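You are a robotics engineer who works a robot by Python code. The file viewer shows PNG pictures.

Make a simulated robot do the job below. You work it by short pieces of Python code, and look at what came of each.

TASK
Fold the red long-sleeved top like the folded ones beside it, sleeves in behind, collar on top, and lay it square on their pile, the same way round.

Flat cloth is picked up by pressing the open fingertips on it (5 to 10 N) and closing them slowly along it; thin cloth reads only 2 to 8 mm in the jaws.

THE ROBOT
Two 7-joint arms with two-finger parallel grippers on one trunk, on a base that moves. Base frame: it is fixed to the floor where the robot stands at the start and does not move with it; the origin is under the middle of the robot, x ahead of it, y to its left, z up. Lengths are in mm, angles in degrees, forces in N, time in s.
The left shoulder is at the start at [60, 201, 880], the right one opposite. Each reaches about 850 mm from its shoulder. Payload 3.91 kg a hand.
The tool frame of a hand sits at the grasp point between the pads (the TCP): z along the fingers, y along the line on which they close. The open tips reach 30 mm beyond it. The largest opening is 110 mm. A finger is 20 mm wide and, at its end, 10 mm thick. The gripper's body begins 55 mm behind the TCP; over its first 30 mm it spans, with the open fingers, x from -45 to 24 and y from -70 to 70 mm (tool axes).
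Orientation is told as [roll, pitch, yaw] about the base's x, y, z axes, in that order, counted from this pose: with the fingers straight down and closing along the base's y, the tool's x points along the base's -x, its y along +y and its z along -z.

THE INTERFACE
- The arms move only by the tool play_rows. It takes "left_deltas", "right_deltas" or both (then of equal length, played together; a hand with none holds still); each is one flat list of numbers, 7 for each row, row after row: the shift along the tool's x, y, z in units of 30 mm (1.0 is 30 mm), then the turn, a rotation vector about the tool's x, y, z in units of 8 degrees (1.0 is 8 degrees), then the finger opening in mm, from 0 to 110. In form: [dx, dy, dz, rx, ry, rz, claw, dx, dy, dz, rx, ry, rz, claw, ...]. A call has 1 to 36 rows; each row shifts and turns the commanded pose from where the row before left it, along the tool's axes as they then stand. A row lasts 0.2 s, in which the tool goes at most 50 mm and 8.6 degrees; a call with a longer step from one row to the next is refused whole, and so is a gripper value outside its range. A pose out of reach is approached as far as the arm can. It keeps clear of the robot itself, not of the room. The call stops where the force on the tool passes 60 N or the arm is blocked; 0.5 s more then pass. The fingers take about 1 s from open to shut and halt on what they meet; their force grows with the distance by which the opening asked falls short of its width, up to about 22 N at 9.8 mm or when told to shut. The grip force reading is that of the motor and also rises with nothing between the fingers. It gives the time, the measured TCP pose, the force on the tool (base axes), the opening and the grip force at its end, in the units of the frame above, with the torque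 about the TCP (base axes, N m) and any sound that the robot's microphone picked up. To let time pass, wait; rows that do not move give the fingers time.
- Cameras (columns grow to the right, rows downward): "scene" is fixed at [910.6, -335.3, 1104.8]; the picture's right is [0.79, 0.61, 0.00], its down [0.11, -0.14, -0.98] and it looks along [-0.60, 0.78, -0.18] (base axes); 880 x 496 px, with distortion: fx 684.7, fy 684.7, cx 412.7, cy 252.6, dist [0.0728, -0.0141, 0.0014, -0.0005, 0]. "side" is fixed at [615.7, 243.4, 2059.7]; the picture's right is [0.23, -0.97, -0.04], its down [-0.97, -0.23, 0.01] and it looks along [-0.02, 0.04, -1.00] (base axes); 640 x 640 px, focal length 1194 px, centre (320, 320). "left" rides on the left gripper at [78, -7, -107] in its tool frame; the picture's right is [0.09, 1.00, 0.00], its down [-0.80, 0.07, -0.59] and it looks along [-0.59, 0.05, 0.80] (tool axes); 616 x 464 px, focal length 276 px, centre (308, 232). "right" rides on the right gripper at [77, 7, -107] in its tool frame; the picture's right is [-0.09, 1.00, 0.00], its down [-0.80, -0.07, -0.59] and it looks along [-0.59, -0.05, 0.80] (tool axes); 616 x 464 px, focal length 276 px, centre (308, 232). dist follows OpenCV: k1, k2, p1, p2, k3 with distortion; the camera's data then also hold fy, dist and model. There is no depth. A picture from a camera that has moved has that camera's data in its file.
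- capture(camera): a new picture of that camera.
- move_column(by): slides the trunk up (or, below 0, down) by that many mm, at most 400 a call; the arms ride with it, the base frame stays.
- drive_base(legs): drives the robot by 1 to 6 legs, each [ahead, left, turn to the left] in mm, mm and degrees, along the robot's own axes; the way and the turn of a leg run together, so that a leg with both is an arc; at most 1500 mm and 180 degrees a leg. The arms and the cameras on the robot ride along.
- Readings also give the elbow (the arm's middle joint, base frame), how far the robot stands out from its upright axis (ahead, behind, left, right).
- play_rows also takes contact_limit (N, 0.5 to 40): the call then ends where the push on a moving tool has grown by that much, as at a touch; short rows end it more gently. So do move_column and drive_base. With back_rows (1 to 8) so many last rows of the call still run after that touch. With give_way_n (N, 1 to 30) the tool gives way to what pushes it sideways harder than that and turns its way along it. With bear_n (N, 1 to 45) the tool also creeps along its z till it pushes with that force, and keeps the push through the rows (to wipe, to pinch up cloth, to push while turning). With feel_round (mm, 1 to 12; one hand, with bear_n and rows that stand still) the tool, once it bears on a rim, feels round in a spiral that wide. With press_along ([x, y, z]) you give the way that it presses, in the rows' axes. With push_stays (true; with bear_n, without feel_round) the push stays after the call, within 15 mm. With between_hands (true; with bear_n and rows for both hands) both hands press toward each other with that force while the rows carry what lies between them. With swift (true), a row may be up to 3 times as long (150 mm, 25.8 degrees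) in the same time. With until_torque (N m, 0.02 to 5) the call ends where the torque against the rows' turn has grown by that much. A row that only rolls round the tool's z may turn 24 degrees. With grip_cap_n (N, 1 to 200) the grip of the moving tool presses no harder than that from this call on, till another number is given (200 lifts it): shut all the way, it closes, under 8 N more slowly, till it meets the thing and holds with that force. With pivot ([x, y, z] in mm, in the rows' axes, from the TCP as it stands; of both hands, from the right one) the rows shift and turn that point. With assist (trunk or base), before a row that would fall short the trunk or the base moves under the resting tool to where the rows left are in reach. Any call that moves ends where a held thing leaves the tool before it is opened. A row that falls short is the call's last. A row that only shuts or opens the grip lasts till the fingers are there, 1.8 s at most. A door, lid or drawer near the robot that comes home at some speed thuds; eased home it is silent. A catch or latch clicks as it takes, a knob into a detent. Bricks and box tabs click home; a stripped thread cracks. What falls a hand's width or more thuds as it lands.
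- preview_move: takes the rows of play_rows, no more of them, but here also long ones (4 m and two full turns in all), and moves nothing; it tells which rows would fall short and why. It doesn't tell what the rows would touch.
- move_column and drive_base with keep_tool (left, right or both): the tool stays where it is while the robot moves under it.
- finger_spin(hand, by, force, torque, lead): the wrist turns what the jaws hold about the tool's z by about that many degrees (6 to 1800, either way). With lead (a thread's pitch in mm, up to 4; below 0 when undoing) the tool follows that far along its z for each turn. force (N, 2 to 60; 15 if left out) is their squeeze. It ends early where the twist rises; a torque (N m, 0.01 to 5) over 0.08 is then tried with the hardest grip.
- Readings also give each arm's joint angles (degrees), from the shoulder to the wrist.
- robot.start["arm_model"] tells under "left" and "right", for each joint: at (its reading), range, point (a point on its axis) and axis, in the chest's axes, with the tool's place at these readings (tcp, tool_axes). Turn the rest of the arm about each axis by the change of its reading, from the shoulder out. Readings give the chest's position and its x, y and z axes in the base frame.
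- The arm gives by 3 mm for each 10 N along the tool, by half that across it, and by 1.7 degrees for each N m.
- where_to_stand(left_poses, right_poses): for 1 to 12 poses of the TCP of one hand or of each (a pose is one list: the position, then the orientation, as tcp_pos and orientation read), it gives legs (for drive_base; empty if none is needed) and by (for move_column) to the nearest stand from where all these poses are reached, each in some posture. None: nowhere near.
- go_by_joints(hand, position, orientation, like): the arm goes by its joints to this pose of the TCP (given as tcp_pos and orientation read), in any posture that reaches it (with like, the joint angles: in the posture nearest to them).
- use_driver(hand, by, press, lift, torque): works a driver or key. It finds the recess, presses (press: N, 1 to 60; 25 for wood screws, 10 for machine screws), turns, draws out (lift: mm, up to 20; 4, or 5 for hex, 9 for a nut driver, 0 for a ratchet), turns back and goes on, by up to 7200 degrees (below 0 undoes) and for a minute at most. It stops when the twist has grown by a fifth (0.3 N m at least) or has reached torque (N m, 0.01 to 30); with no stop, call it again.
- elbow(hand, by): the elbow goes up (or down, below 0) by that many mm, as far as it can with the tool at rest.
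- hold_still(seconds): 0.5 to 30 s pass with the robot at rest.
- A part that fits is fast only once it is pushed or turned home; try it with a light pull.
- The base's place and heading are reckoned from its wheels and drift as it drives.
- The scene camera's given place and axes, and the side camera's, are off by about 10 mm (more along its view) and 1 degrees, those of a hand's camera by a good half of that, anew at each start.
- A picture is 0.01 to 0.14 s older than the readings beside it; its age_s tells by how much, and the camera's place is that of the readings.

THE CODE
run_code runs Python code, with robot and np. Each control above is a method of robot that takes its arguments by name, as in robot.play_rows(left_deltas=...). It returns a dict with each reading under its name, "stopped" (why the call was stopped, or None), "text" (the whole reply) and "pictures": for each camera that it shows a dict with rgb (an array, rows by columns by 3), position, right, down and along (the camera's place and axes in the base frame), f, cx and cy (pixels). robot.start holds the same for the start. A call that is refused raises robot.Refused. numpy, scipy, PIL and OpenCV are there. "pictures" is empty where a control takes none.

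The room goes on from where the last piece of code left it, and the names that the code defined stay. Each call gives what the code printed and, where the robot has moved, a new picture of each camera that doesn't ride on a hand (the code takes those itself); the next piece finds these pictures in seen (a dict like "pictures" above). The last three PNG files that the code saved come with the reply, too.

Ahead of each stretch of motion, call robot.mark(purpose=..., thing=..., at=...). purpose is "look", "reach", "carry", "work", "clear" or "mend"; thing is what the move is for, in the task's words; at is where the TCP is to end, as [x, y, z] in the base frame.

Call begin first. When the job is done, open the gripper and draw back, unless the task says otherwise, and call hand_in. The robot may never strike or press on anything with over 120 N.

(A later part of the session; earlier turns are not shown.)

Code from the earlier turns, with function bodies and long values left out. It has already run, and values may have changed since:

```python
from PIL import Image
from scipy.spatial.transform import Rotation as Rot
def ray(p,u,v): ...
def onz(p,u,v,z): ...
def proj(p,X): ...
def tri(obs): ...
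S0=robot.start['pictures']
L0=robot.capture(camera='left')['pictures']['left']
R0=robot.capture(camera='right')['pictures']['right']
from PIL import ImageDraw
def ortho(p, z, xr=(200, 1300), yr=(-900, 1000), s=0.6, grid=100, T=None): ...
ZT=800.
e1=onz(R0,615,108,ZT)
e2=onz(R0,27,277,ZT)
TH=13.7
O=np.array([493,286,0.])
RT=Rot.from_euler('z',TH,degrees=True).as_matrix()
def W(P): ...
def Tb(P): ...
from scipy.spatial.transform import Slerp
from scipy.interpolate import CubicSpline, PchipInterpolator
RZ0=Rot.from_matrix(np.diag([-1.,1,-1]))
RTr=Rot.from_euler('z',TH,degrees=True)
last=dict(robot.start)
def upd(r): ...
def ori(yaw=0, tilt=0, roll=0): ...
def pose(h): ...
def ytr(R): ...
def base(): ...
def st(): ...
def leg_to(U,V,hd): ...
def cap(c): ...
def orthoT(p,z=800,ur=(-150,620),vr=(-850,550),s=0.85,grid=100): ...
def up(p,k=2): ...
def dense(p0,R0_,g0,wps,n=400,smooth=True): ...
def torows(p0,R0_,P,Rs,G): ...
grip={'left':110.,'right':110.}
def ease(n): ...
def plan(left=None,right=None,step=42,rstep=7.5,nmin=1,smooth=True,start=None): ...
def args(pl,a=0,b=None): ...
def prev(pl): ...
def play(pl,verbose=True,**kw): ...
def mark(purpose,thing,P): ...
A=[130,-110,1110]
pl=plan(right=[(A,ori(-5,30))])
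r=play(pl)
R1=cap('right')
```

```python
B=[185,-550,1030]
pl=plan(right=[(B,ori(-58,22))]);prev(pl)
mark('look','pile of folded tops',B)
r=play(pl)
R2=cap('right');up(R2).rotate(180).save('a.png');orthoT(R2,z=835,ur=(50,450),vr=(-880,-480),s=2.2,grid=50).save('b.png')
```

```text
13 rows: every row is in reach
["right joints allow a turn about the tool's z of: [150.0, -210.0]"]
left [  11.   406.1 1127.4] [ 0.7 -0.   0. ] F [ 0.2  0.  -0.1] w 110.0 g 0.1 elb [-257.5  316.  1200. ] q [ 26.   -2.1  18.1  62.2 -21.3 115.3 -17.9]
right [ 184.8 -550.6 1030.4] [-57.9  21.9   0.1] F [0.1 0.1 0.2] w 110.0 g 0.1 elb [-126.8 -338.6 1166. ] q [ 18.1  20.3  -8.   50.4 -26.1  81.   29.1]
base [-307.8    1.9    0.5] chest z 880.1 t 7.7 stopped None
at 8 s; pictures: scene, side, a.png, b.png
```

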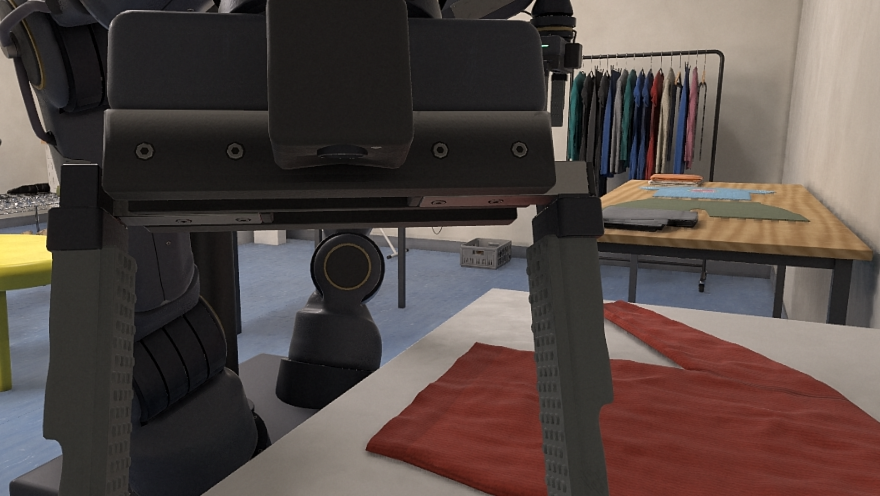

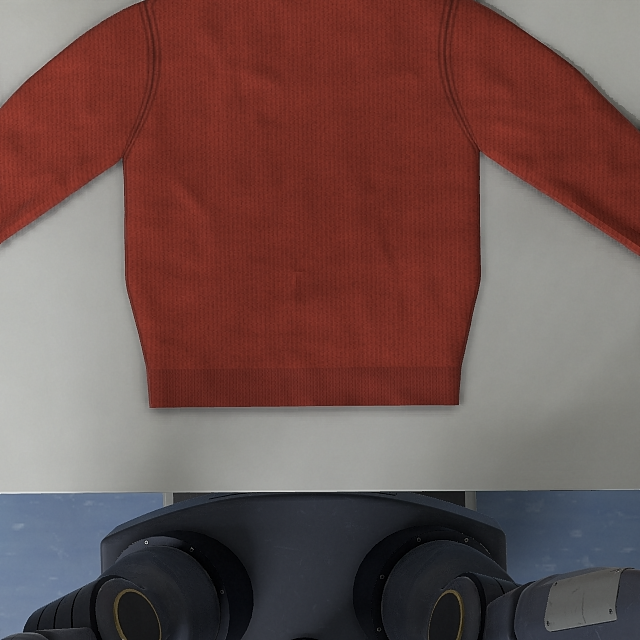

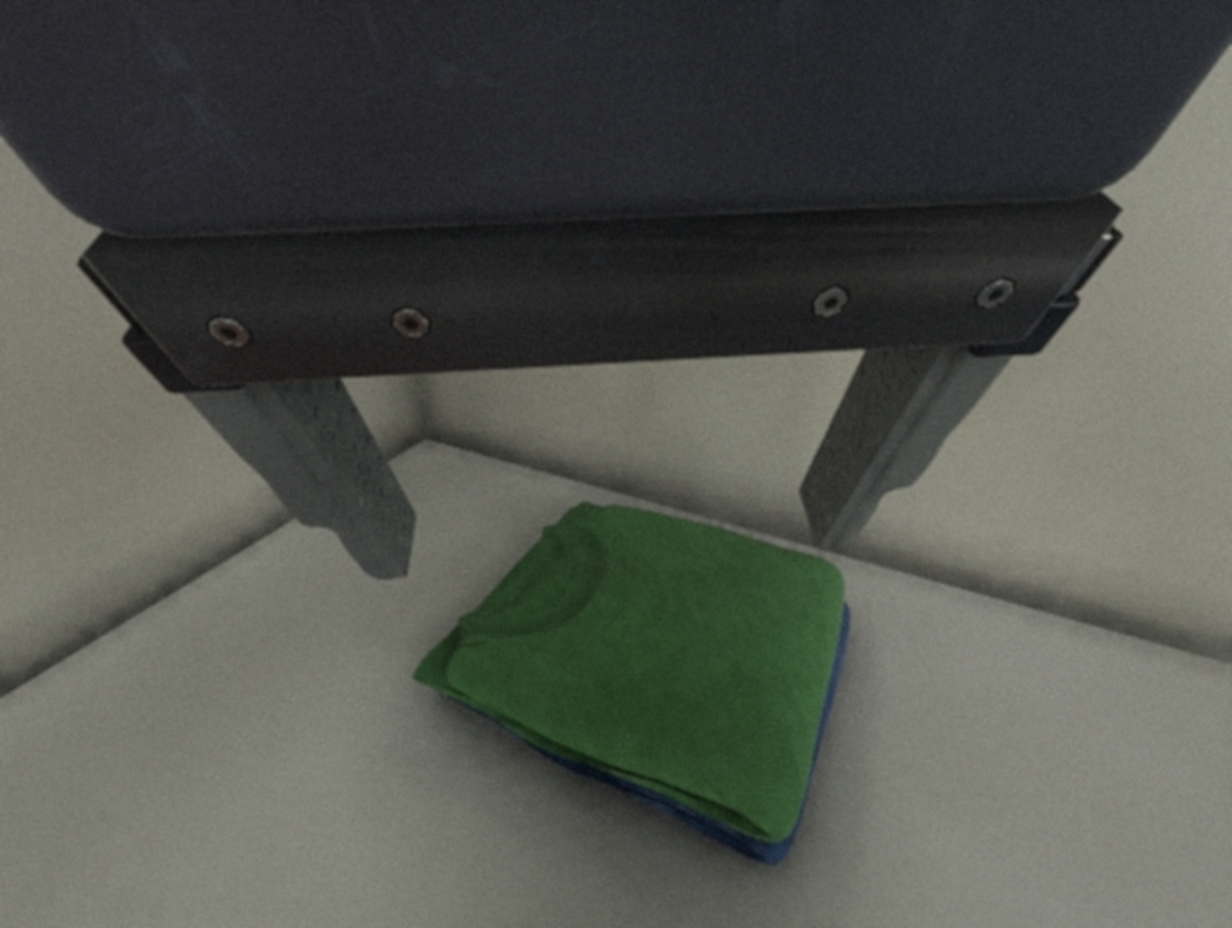

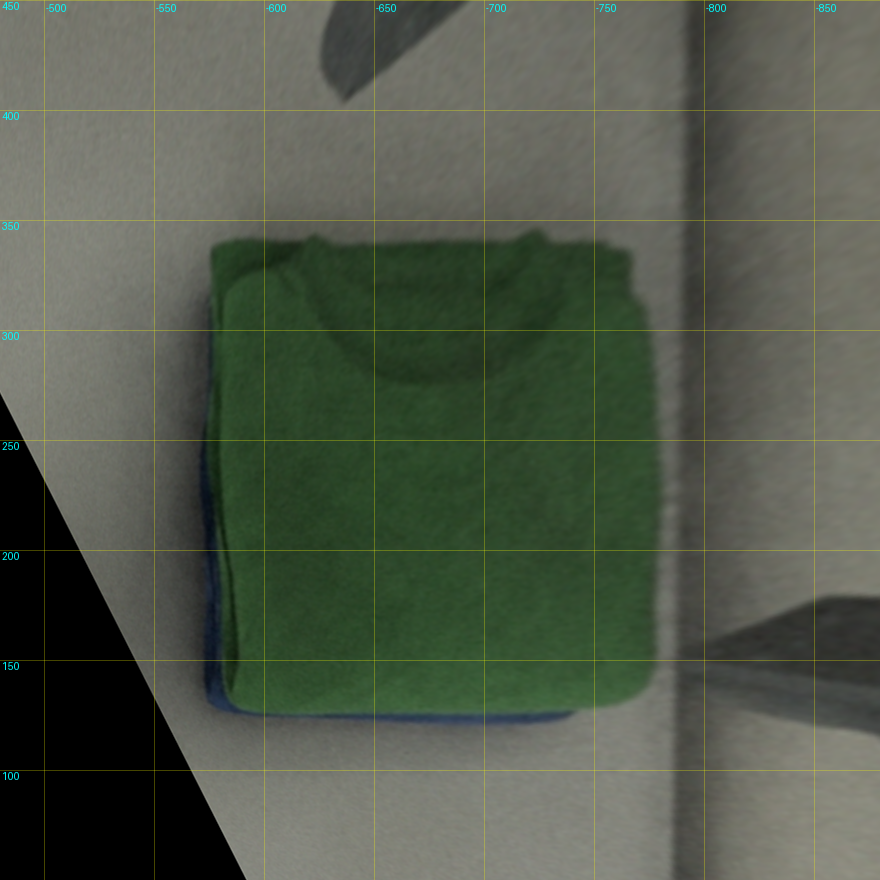

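```python
def rot2(u,v): return (615.5-u/2+0.0,463.5-v/2+0.0)   # pixel of the 2x rotated picture -> raw
print('pile corner',Tb(tri([(R1,*rot2(1110,608)),(R2,*rot2(415,676)),(L0,64,343)])[0]),Tb(tri([(R1,*rot2(1110,608)),(R2,*rot2(415,676))])[0]))
print('table corner',Tb(tri([(R1,*rot2(1090,490)),(R2,*rot2(427,440))])[0]))
PR=[141,-428,885];PL=[149,428,885]
pl=plan(right=[(PR,ori(-48),42)],left=[(PL,ori(48),42)]);prev(pl)
mark('reach','cuffs of the red top',PR)
r=play(pl)
R3=cap('right');L3=cap('left')
a=orthoT(R3,z=803,ur=(40,260),vr=(-540,-320),s=3,grid=20);b=orthoT(L3,z=803,ur=(40,260),vr=(320,540),s=3,grid=20)
def hcat(*ims):
    o=Image.new('RGB',(sum(i.width for i in ims),max(i.height for i in ims)));x=0
    for i in ims:o.paste(i,(x,0));x+=i.width
    return o
hcat(b,a).save('b.png');hcat(up(L3,1).rotate(180),up(R3,1).rotate(180)).save('a.png')
```

```text
pile corner [ 345.8 -583.3  822.2] [ 337.6 -579.5  830.4]
table corner [ 582.9 -835.9  798.6]
9 rows: every row is in reach
["left joints allow a turn about the tool's z of: [220.0, -140.0]", "right joints allow a turn about the tool's z of: [150.0, -210.0]"]
left [149.  428.5 885.1] [48.1 -0.  -0.1] F [ 0.2 -0.   0.1] w 41.5 g 0.0 elb [-148.6  361.5 1164. ] q [ 26.1  18.9  10.3  80.1 -23.1  76.3  35.4]
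right [ 140.6 -427.4  885.4] [-48.    0.1  -0.1] F [ 0.2 -0.1  0. ] w 41.5 g 0.0 elb [-147.2 -333.6 1175. ] q [ 17.4  16.5  -5.3  82.  -17.7  74.3  29.9]
base [-307.8    1.9    0.5] chest z 880.1 t 10.1 stopped None
at 10 s; pictures: scene, side, b.png, a.png
```

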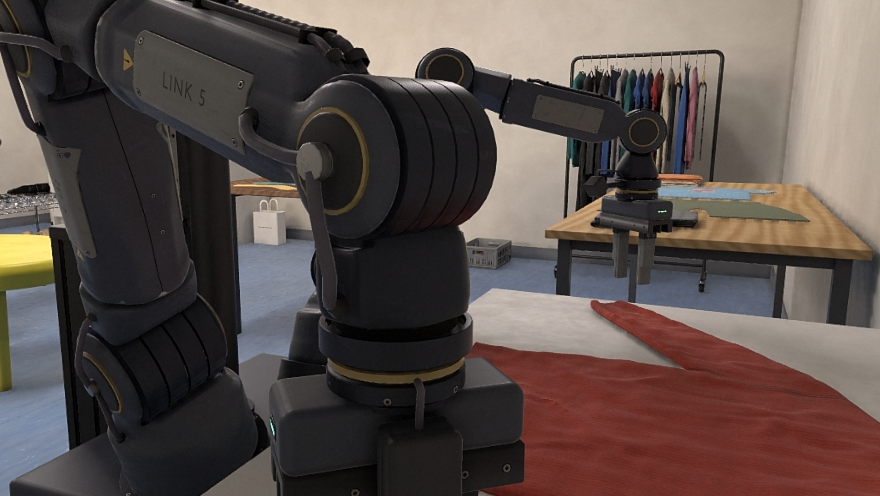

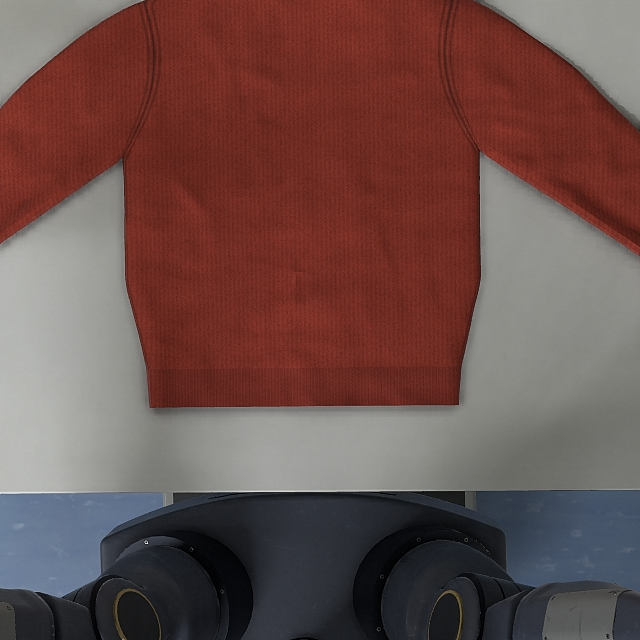

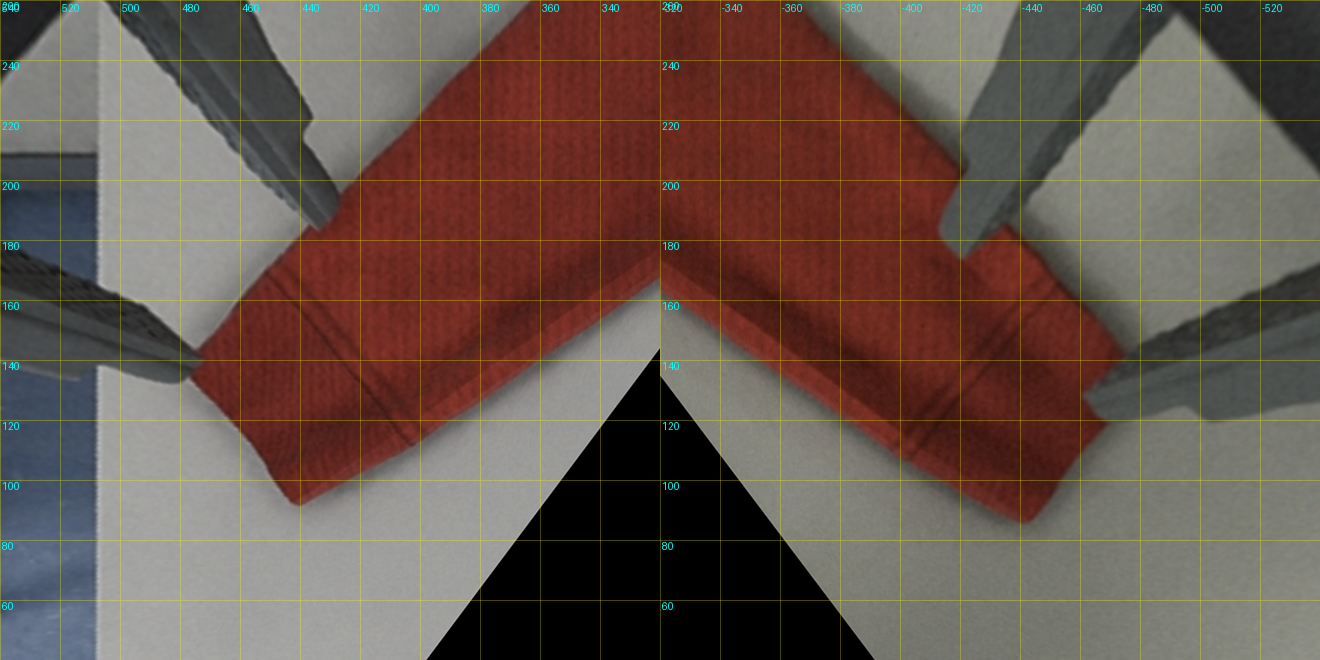

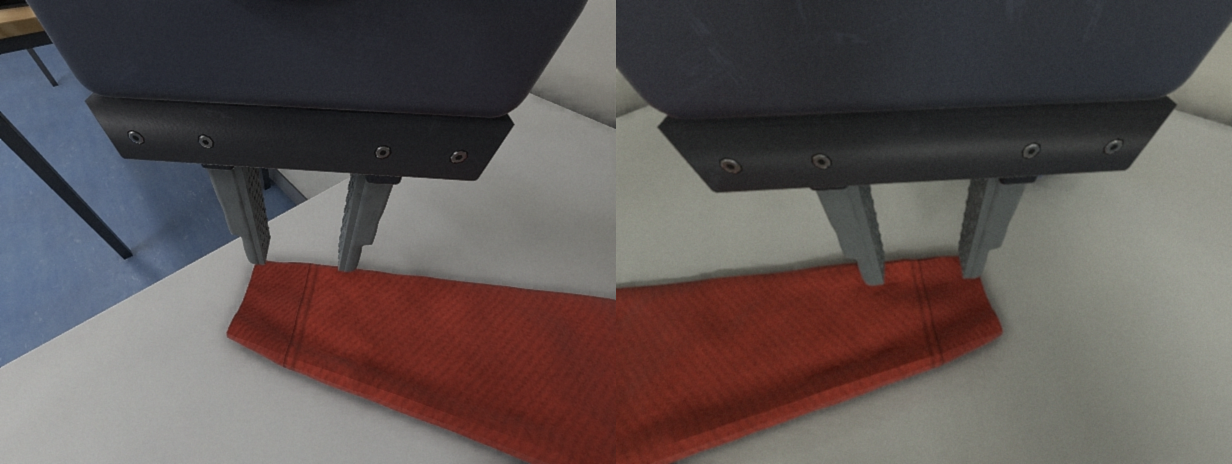

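```python
def toolpt(h,q):
    p,R=pose(h);return W(p+R.apply(q))
ims=[]
for h,P in(('left',L3),('right',R3)):
    k=5;x0,y0=210,140
    im=Image.fromarray(P['rgb'][y0:y0+150,x0:x0+200]).resize((200*k,150*k),Image.BICUBIC).point(lambda v:min(255,int(255*(v/255)**0.7)));d=ImageDraw.Draw(im)
    w=last[h+'_grip_width']/2
    for sy in(-1,1):
        pts=[proj(P,toolpt(h,[x,sy*y,30])) for x,y in[(-10,w),(10,w),(10,w+10),(-10,w+10),(-10,w)]]
        d.line([((p[0]-x0+.5)*k,(p[1]-y0+.5)*k) for p in pts],fill=(0,255,0))
        pts=[proj(P,toolpt(h,[10,sy*w,z])) for z in(30,-30)]
        d.line([((p[0]-x0+.5)*k,(p[1]-y0+.5)*k) for p in pts],fill=(0,255,255))
    ims.append(im)
ims[0].save('a.png');ims[1].save('b.png')
```

```text
at 10 s; pictures: a.png, b.png
```

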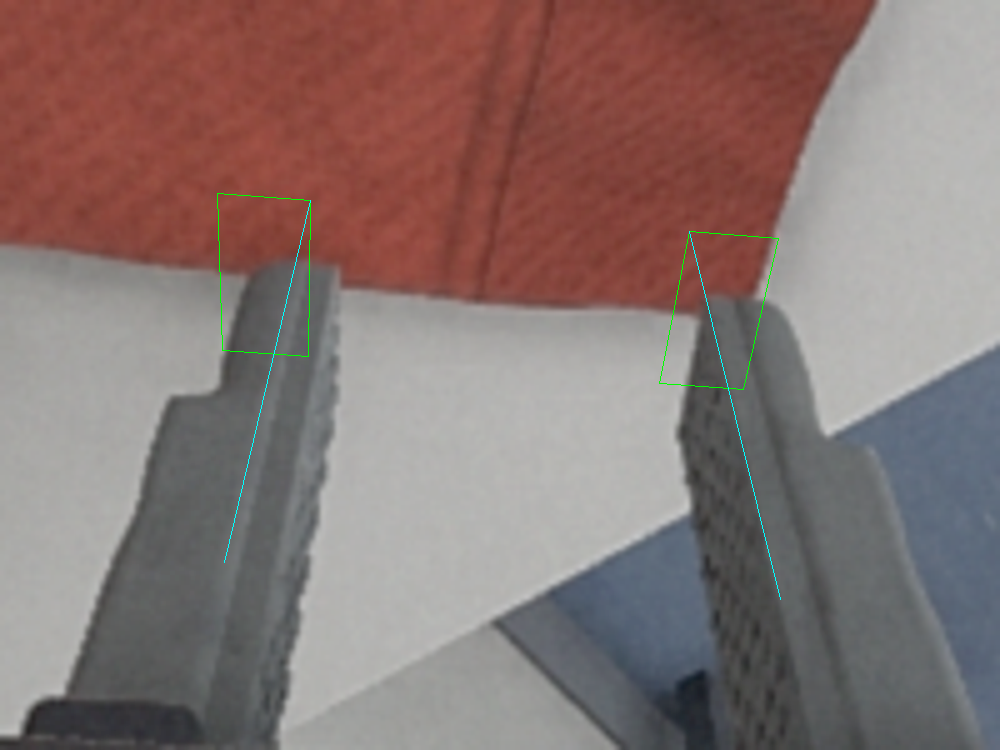

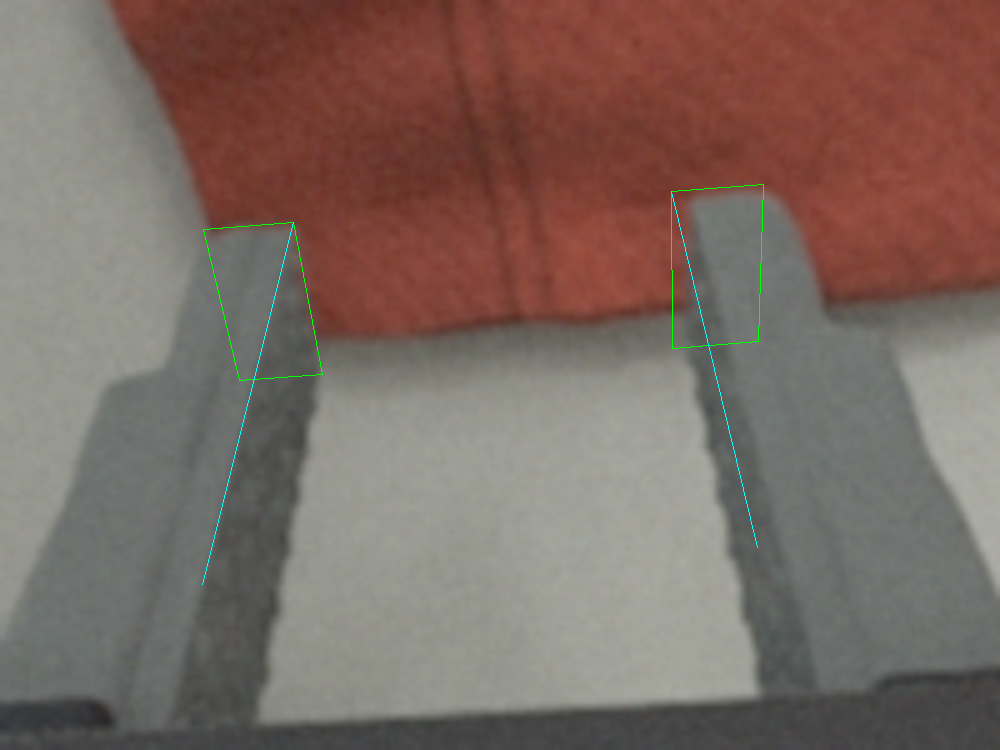

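```python
CORR={'left':(2.0,6.0),'right':(1.0,0.3)}
def cap(c):
    p=dict(robot.capture(camera=c)['pictures'][c])
    if c in CORR: p['position']=np.array(p['position'])-CORR[c][0]*np.array(p['right'])-CORR[c][1]*np.array(p['down'])
    return p
mark('reach','right cuff of the red top',[134,-435,832])
r=play(plan(right=[([134,-435,852],ori(-48),42)]),verbose=False)
r=play(plan(right=[([134,-435,815],ori(-48),42)],step=4),contact_limit=3)
R4=cap('right');up(R4).rotate(180).save('a.png')
```

```text
["right joints allow a turn about the tool's z of: [150.0, -210.0]"]
STOPPED stopped in row 8 (right hand): the force on the tool changed by as much as was asked; the commanded pose now lies on the row's line, as far along as the tool got
["right joints allow a turn about the tool's z of: [150.0, -210.0]", "stopped in row 8 (right hand): the force on the tool changed by as much as was asked; the commanded pose now lies on the row's line, as far along as the tool got"]
left [148.9 428.3 884.3] [48.  -0.  -0.1] F [0.3 0.  0. ] w 41.5 g 0.2 elb [-148.6  361.5 1164. ] q [ 26.1  18.9  10.3  80.2 -23.1  76.2  35.3]
right [ 133.9 -435.3  832.8] [-48.    0.1  -0.1] F [0.1 0.3 2.6] w 41.5 g 0.1 elb [-137.4 -344.2 1166. ] q [ 22.4  18.8  -3.5  87.5 -18.6  65.7  29.5]
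base [-307.8    1.9    0.5] chest z 880.0 t 13.0 stopped stopped in row 8 (right hand): the force on the tool changed by as much as was asked; the commanded pose now lies on the row's line, as far along as the tool got
at 13 s; pictures: scene, side, a.png
```

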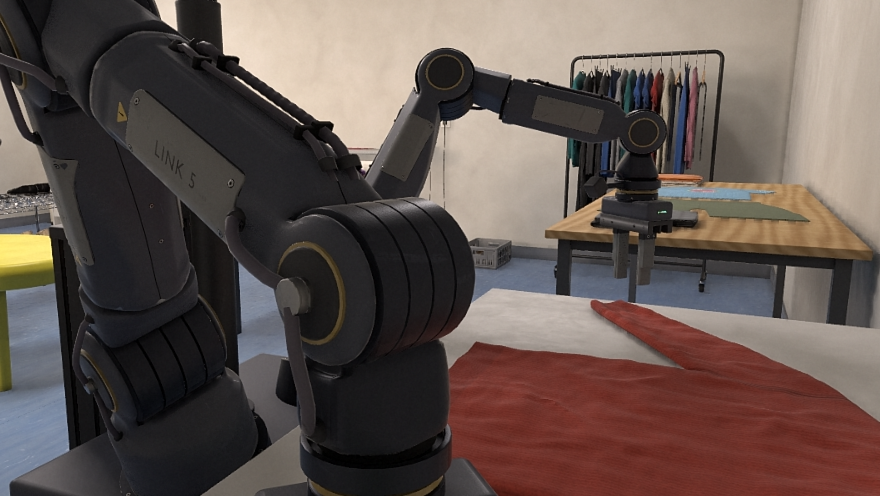

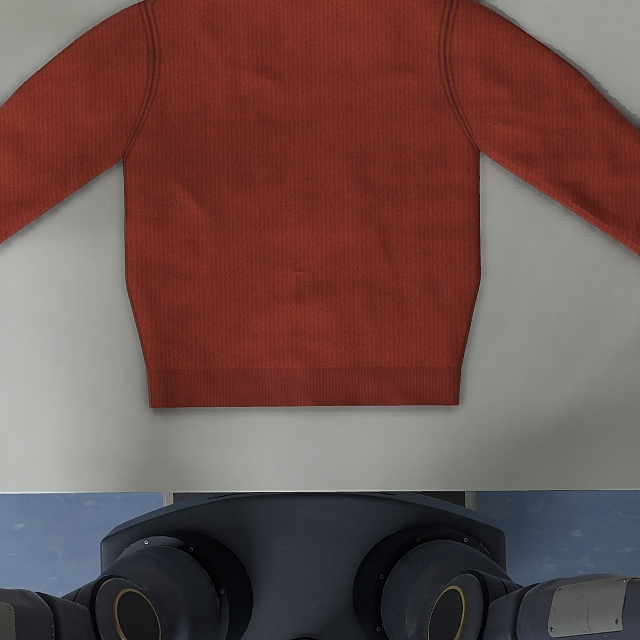

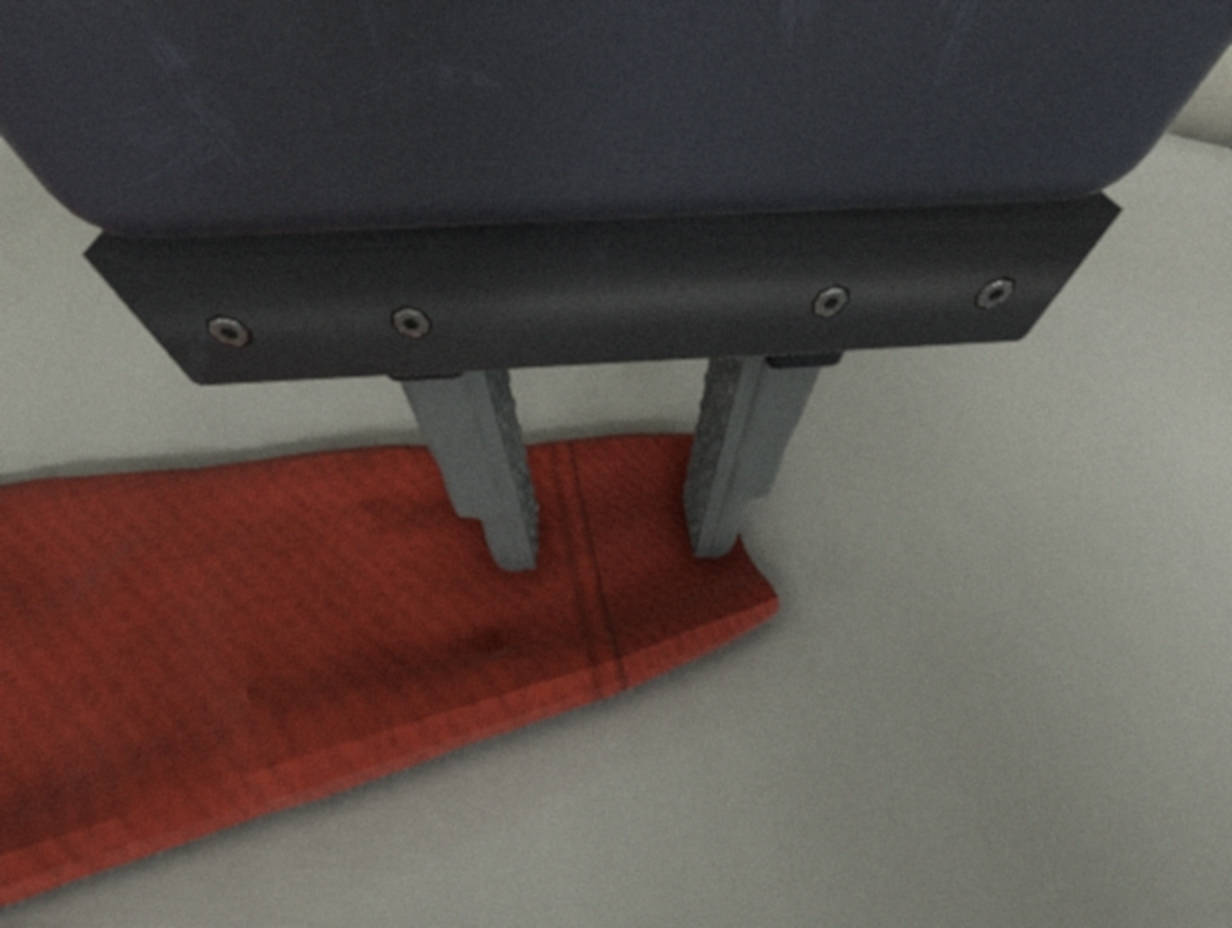

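```python
def pinch_rows(w0,sy=0.,frac=0.8,dw=5.,wend=6.):
    # sy: +1/-1 hand follows along tool y while closing
    ws=list(np.arange(w0-dw,wend,-dw))+[0.,0.,0.]
    rows=[[0,0,0,0,0,0,w0]]*2
    prevw=[w0,w0]+[max(w,wend) for w in ws]
    for i,w in enumerate(ws):
        d=(prevw[i]-prevw[i+1])/2*frac*sy
        rows.append([0,d/30,0,0,0,0,w])
    return np.array(rows,float)
mark('reach','right cuff of the red top',[144,-426,832])
r=play({'right':pinch_rows(42,+1)},bear_n=7)
R5=cap('right');up(R5).rotate(180).save('a.png')
```

```text
["right joints allow a turn about the tool's z of: [150.0, -220.0]"]
left [148.8 428.3 884.4] [48.  -0.  -0.1] F [ 0.3  0.  -0.2] w 41.5 g 0.1 elb [-148.6  361.5 1164. ] q [ 26.1  18.9  10.3  80.2 -23.1  76.2  35.3]
right [ 145.2 -426.1  832.5] [-48.1   0.1  -0.2] F [-1.5 -0.9  6.6] w 4.3 g 14.8 elb [-129.  -343.2 1164. ] q [ 20.9  20.2  -3.3  86.3 -18.9  66.2  31.4]
base [-307.8    1.9    0.5] chest z 880.1 t 16.2 stopped None
at 16 s; pictures: scene, side, a.png
```

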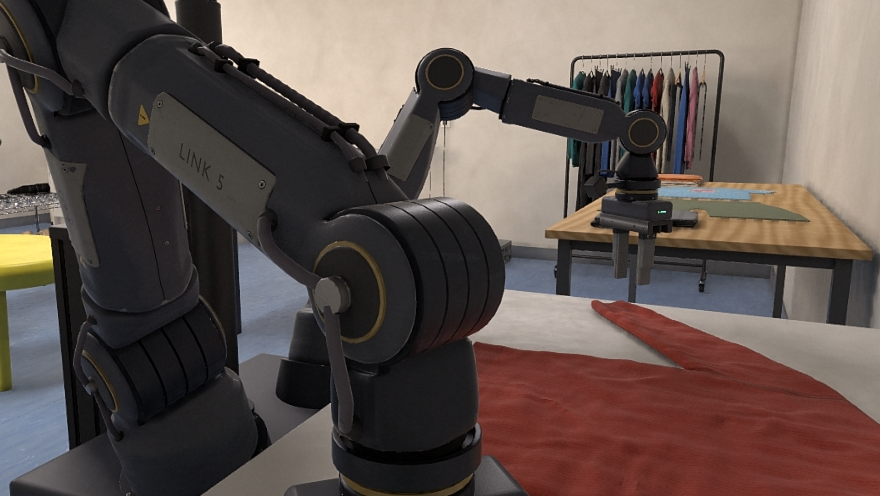

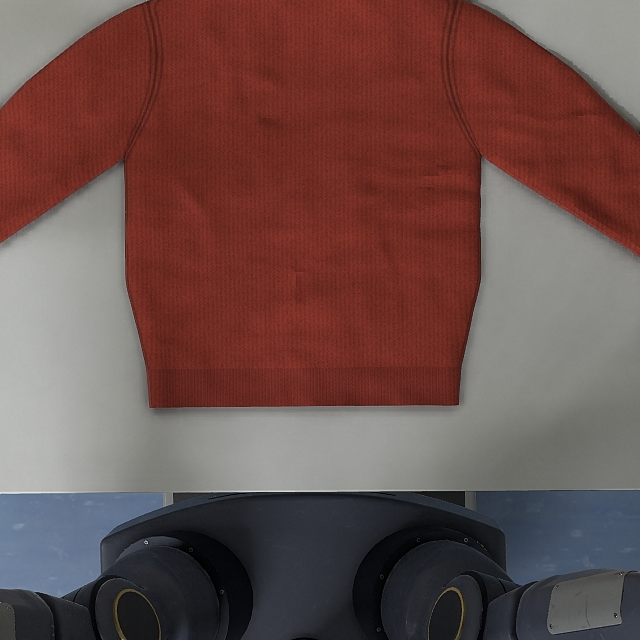

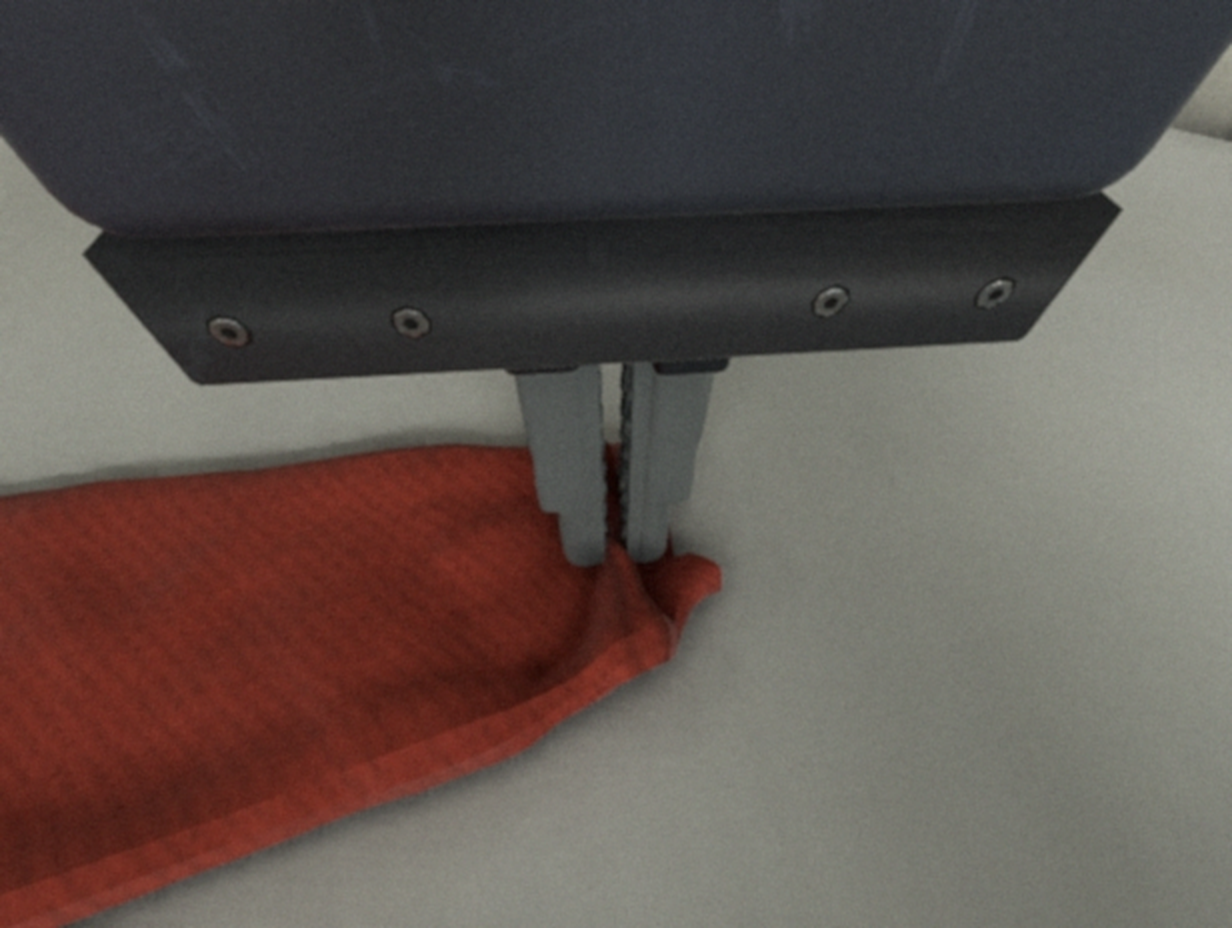

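```python
def arc(p0,p1,h,o0,o1,n=10,g=None,lead=0.):
    p0=np.array(p0,float);p1=np.array(p1,float);o0=np.array(o0,float);o1=np.array(o1,float);w=[]
    for i in range(1,n+1):
        a=np.pi*i/n;s=(1-np.cos(a))/2;s=(1-lead)*s+lead*i/n
        p=p0+(p1-p0)*s;p[2]+=h*np.sin(a);w.append((p,ori(*(o0+(o1-o0)*s)),g))
    return w
p0,_=pose('right');P1=[100,-3,846]
pl=plan(right=arc(p0,P1,140,[-48,0,0],[55,0,0],lead=.45),step=30);prev(pl)
mark('work','right sleeve of the red top',P1)
r=play(pl)
R6=cap('right');up(R6).rotate(180).save('a.png')
```

```text
23 rows: every row is in reach
["right joints allow a turn about the tool's z of: [250.0, -200.0]"]
left [148.8 429.  884.1] [48.  -0.  -0.1] F [0.3 0.  0.2] w 41.5 g 0.1 elb [-149.6  361.7 1164. ] q [ 26.2  18.9  10.3  80.2 -23.1  76.2  35.3]
right [ 99.6  -2.3 845. ] [55.   0.3  0. ] F [ 0.  -0.2  0.3] w 4.0 g 15.2 elb [ -63.3 -247.  1164. ] q [-15.4  32.8  26.4  98.5 -31.6  68.4   1.5]
base [-307.8    1.9    0.5] chest z 879.9 t 21.9 stopped None
at 22 s; pictures: scene, side, a.png
```

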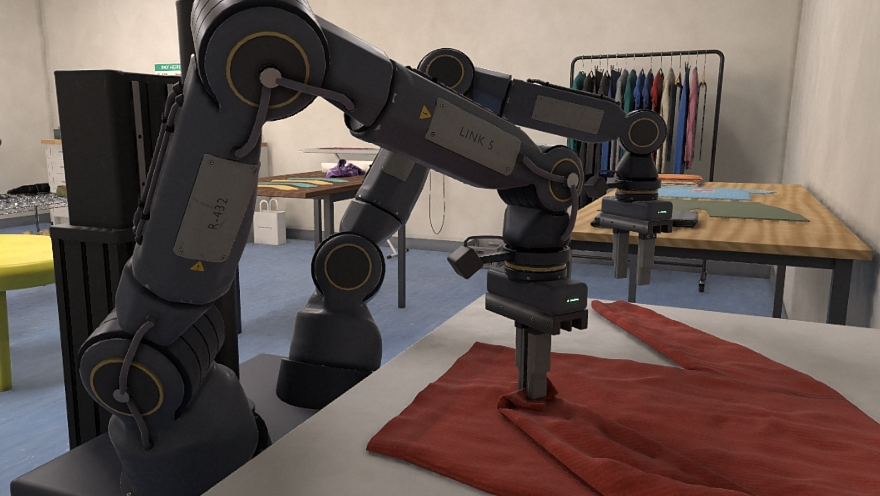

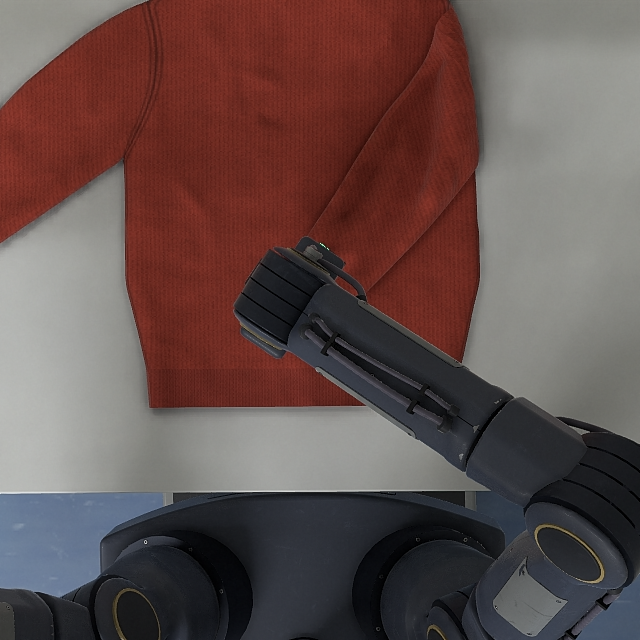

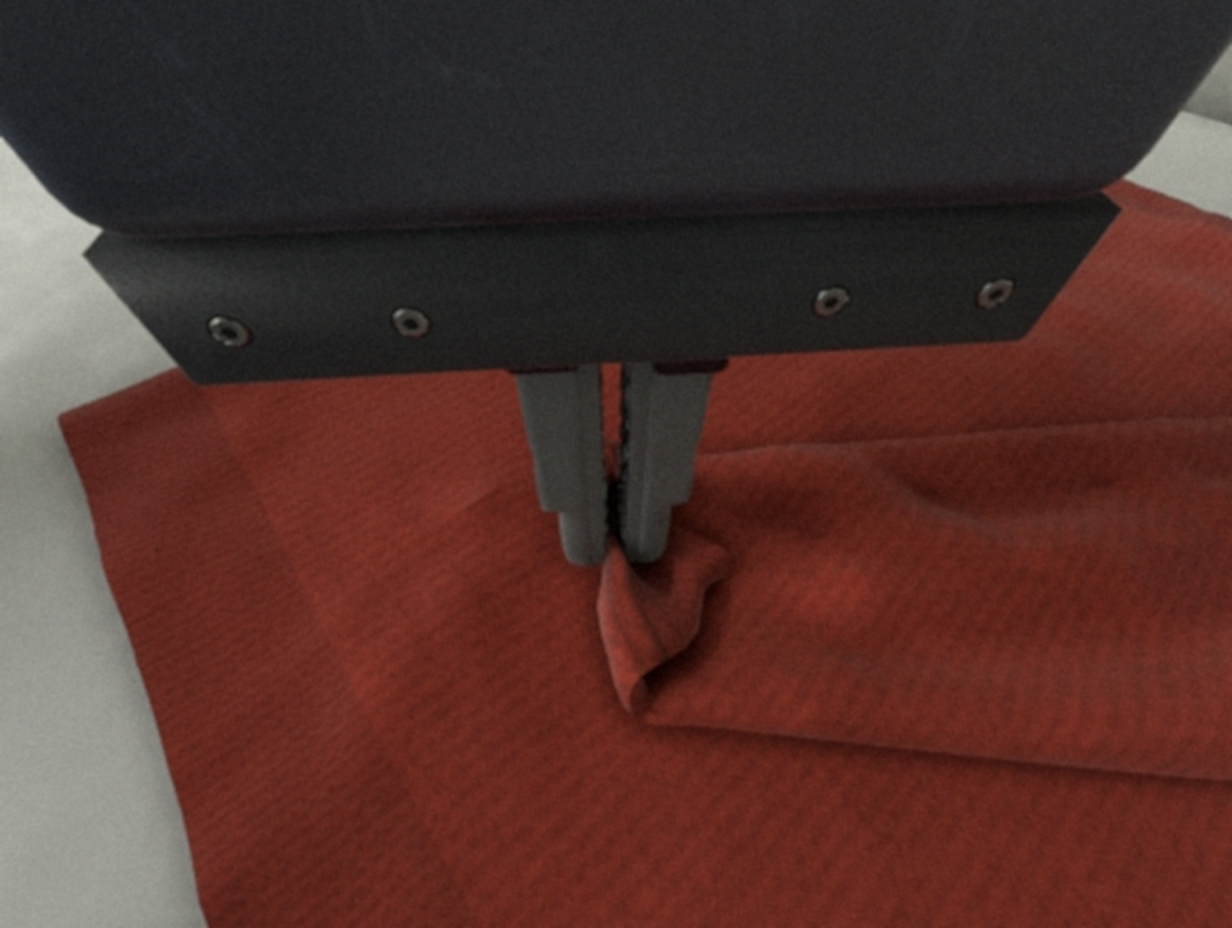

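```python
p0,_=pose('right');dv=np.array([-0.82,0.57,0])
mark('clear','right sleeve of the red top',[20,-160,930])
w=[(p0+dv*2+[0,0,-1],ori(55),14),(p0+dv*8+[0,0,-1],ori(55),26),(p0+dv*16,ori(55),34),(p0+dv*30+[0,0,1],ori(55),34),(p0+dv*46+[0,0,4],ori(55),34),(p0+dv*60+[0,0,16],ori(54),34)]
r1=torows(*pose('right'),[x[0] for x in w],[x[1] for x in w],[x[2] for x in w])
grip['right']=34
r2=plan(right=[(p0+dv*55+[0,0,60],ori(48),34),([30,-80,945],ori(25),36),([20,-250,945],ori(0),36)],start={'right':(w[-1][0],w[-1][1])})['right']
rr=np.vstack([r1,r2])
pl={'right':rr,'left':plan(left=[([133,428,846],ori(48),42)],nmin=len(rr))['left']};prev(pl)
r=play(pl)
```

```text
17 rows: every row is in reach
["left joints allow a turn about the tool's z of: [220.0, -140.0]", "right joints allow a turn about the tool's z of: [160.0, -180.0]"]
left [132.4 426.8 846.1] [48.  -0.  -0.1] F [ 0.1  0.1 -0.2] w 41.5 g 0.1 elb [-153.2  363.6 1164. ] q [ 27.9  18.3   9.1  87.8 -23.3  68.7  35.5]
right [  20.1 -249.5  945. ] [-0.  -0.2 -0.1] F [-0.1  0.   0.1] w 34.1 g 0.0 elb [-283.1 -312.8 1195. ] q [ -0.5  -7.4   7.4 108.9 -19.1  82.   11.8]
base [-307.8    1.9    0.5] chest z 879.9 t 26.4 stopped None
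at 26 s; pictures: scene, side
```

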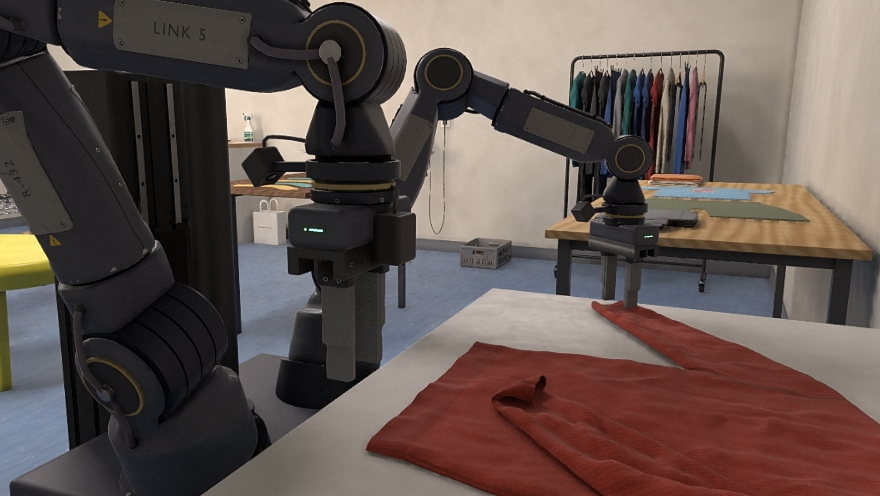

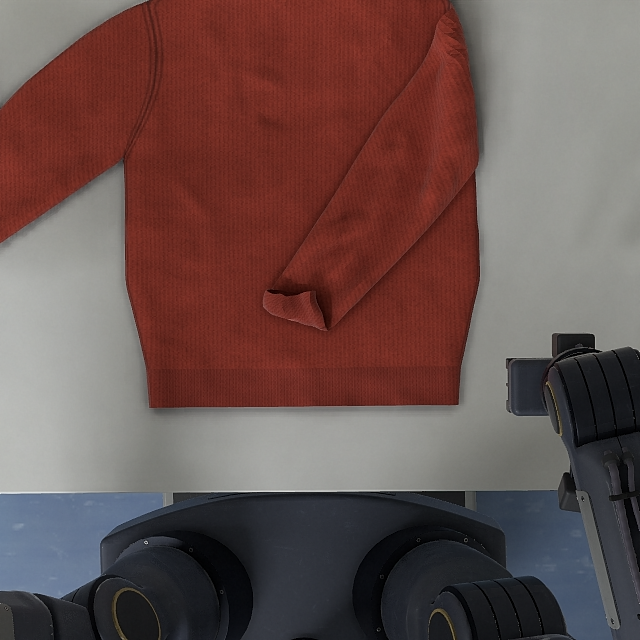

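```python
def crop(p,x0,y0,x1,y1,k=5,gam=0.75):
    return Image.fromarray(p['rgb'][y0:y1,x0:x1]).resize(((x1-x0)*k,(y1-y0)*k),Image.BICUBIC).point(lambda v:min(255,int(255*(v/255)**gam)))
sc=cap('scene');sd=cap('side')
hcat(crop(sc,460,345,600,445),crop(sd,240,255,360,355)).save('a.png')
R7=cap('right');up(R7).rotate(180).save('b.png')
```

```text
at 26 s; pictures: a.png, b.png
```

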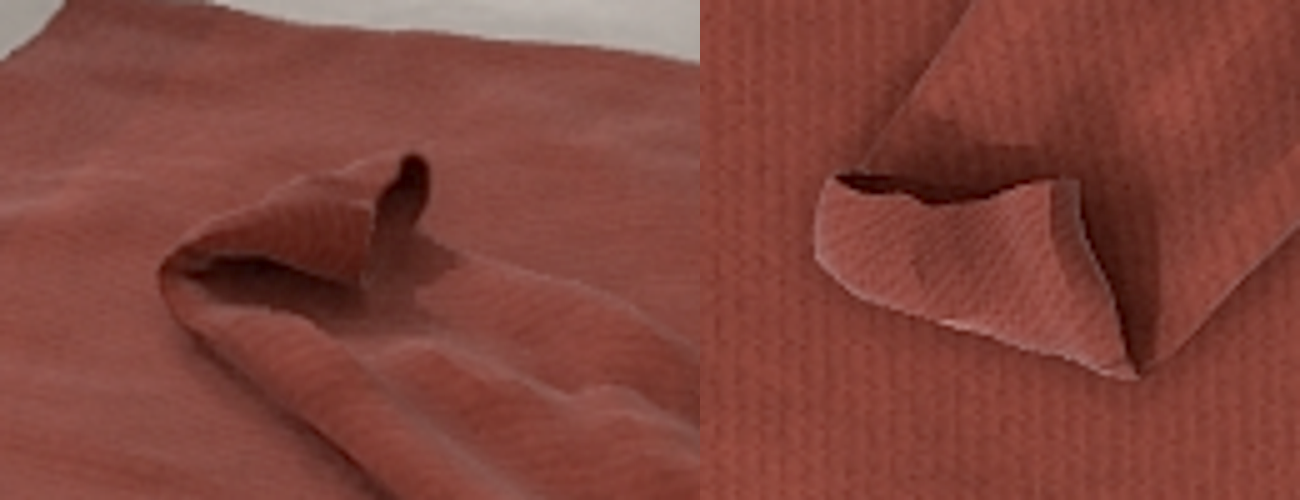

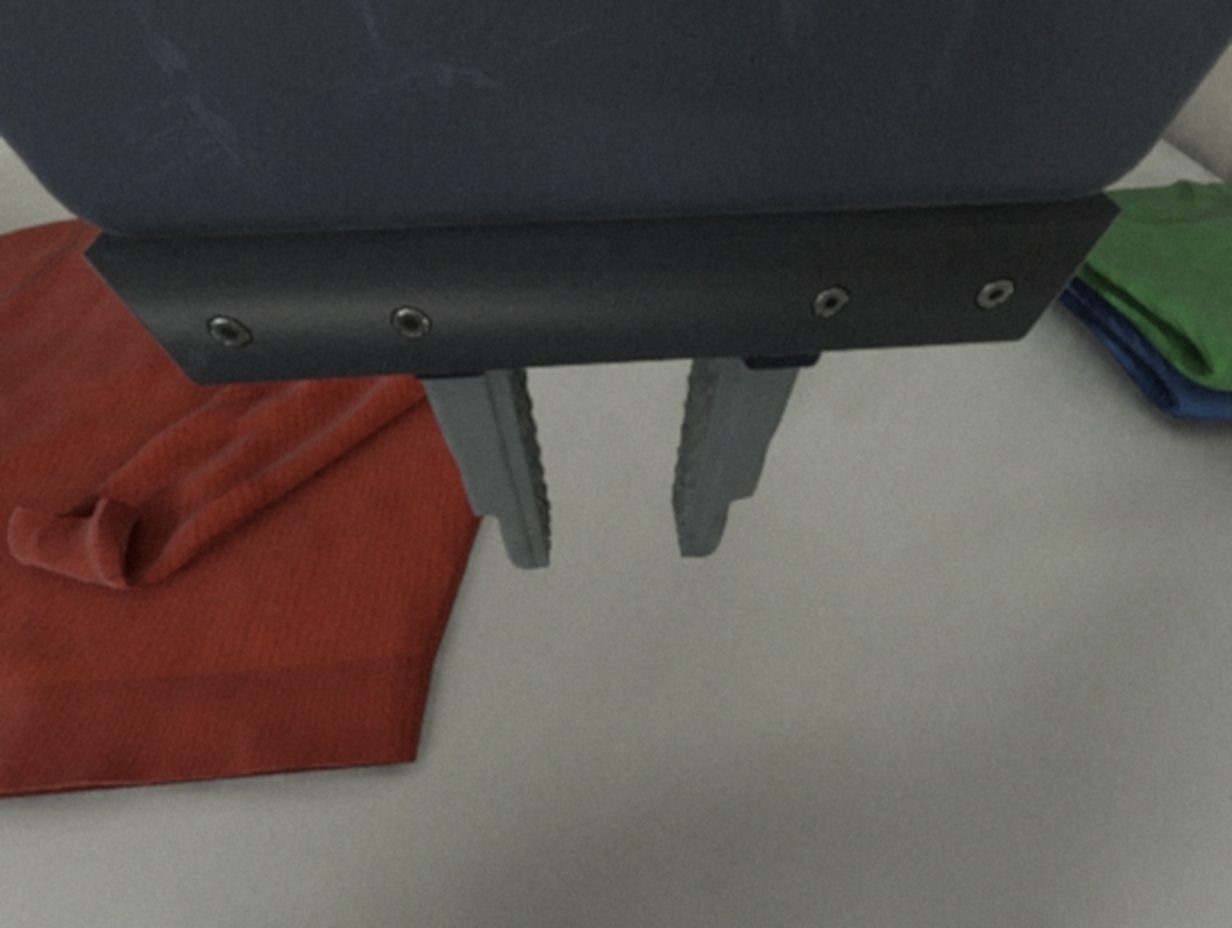

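```python
L4=cap('left');hcat(orthoT(L4,z=805,ur=(60,220),vr=(360,520),s=4,grid=20),up(L4,1).rotate(180)).save('a.png')
```

```text
at 26 s; pictures: a.png
```

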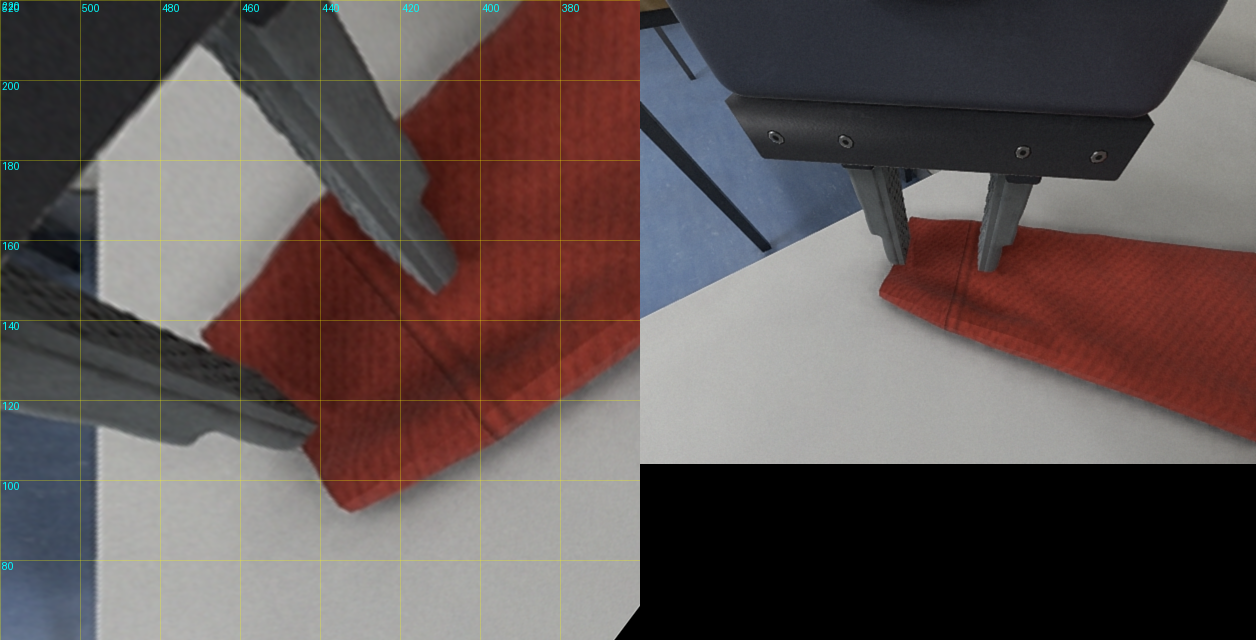

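```python
def tcp_for(tip,R): return np.array(tip,float)-R.apply([0,0,30.])
Rl=ori(43,0,-3);T=tcp_for([122,439.5,803],Rl)
mark('reach','left cuff of the red top',T)
r=play(plan(left=[(T+[0,0,10],Rl,35),(T+[0,0,1],Rl,35)],step=10),verbose=False)
r=play({'left':pinch_rows(35,-1,frac=1.0)},bear_n=7)
L5=cap('left');up(L5).rotate(180).save('a.png')
```

```text
["left joints allow a turn about the tool's z of: [210.0, -150.0]"]
["left joints allow a turn about the tool's z of: [210.0, -150.0]"]
left [130.7 431.1 832. ] [43.   0.2 -2.8] F [-1.   0.9  6.5] w 3.4 g 7.4 elb [-154.2  368.  1162. ] q [ 30.6  18.6   9.4  89.4 -21.   64.8  27.8]
right [  19.9 -249.8  945.4] [-0.  -0.2 -0.1] F [-0.1 -0.1  0. ] w 34.1 g 0.1 elb [-283.1 -312.8 1195. ] q [ -0.5  -7.5   7.4 108.8 -19.1  82.1  11.8]
base [-307.8    1.9    0.5] chest z 879.9 t 30.2 stopped None
at 30 s; pictures: scene, side, a.png
```

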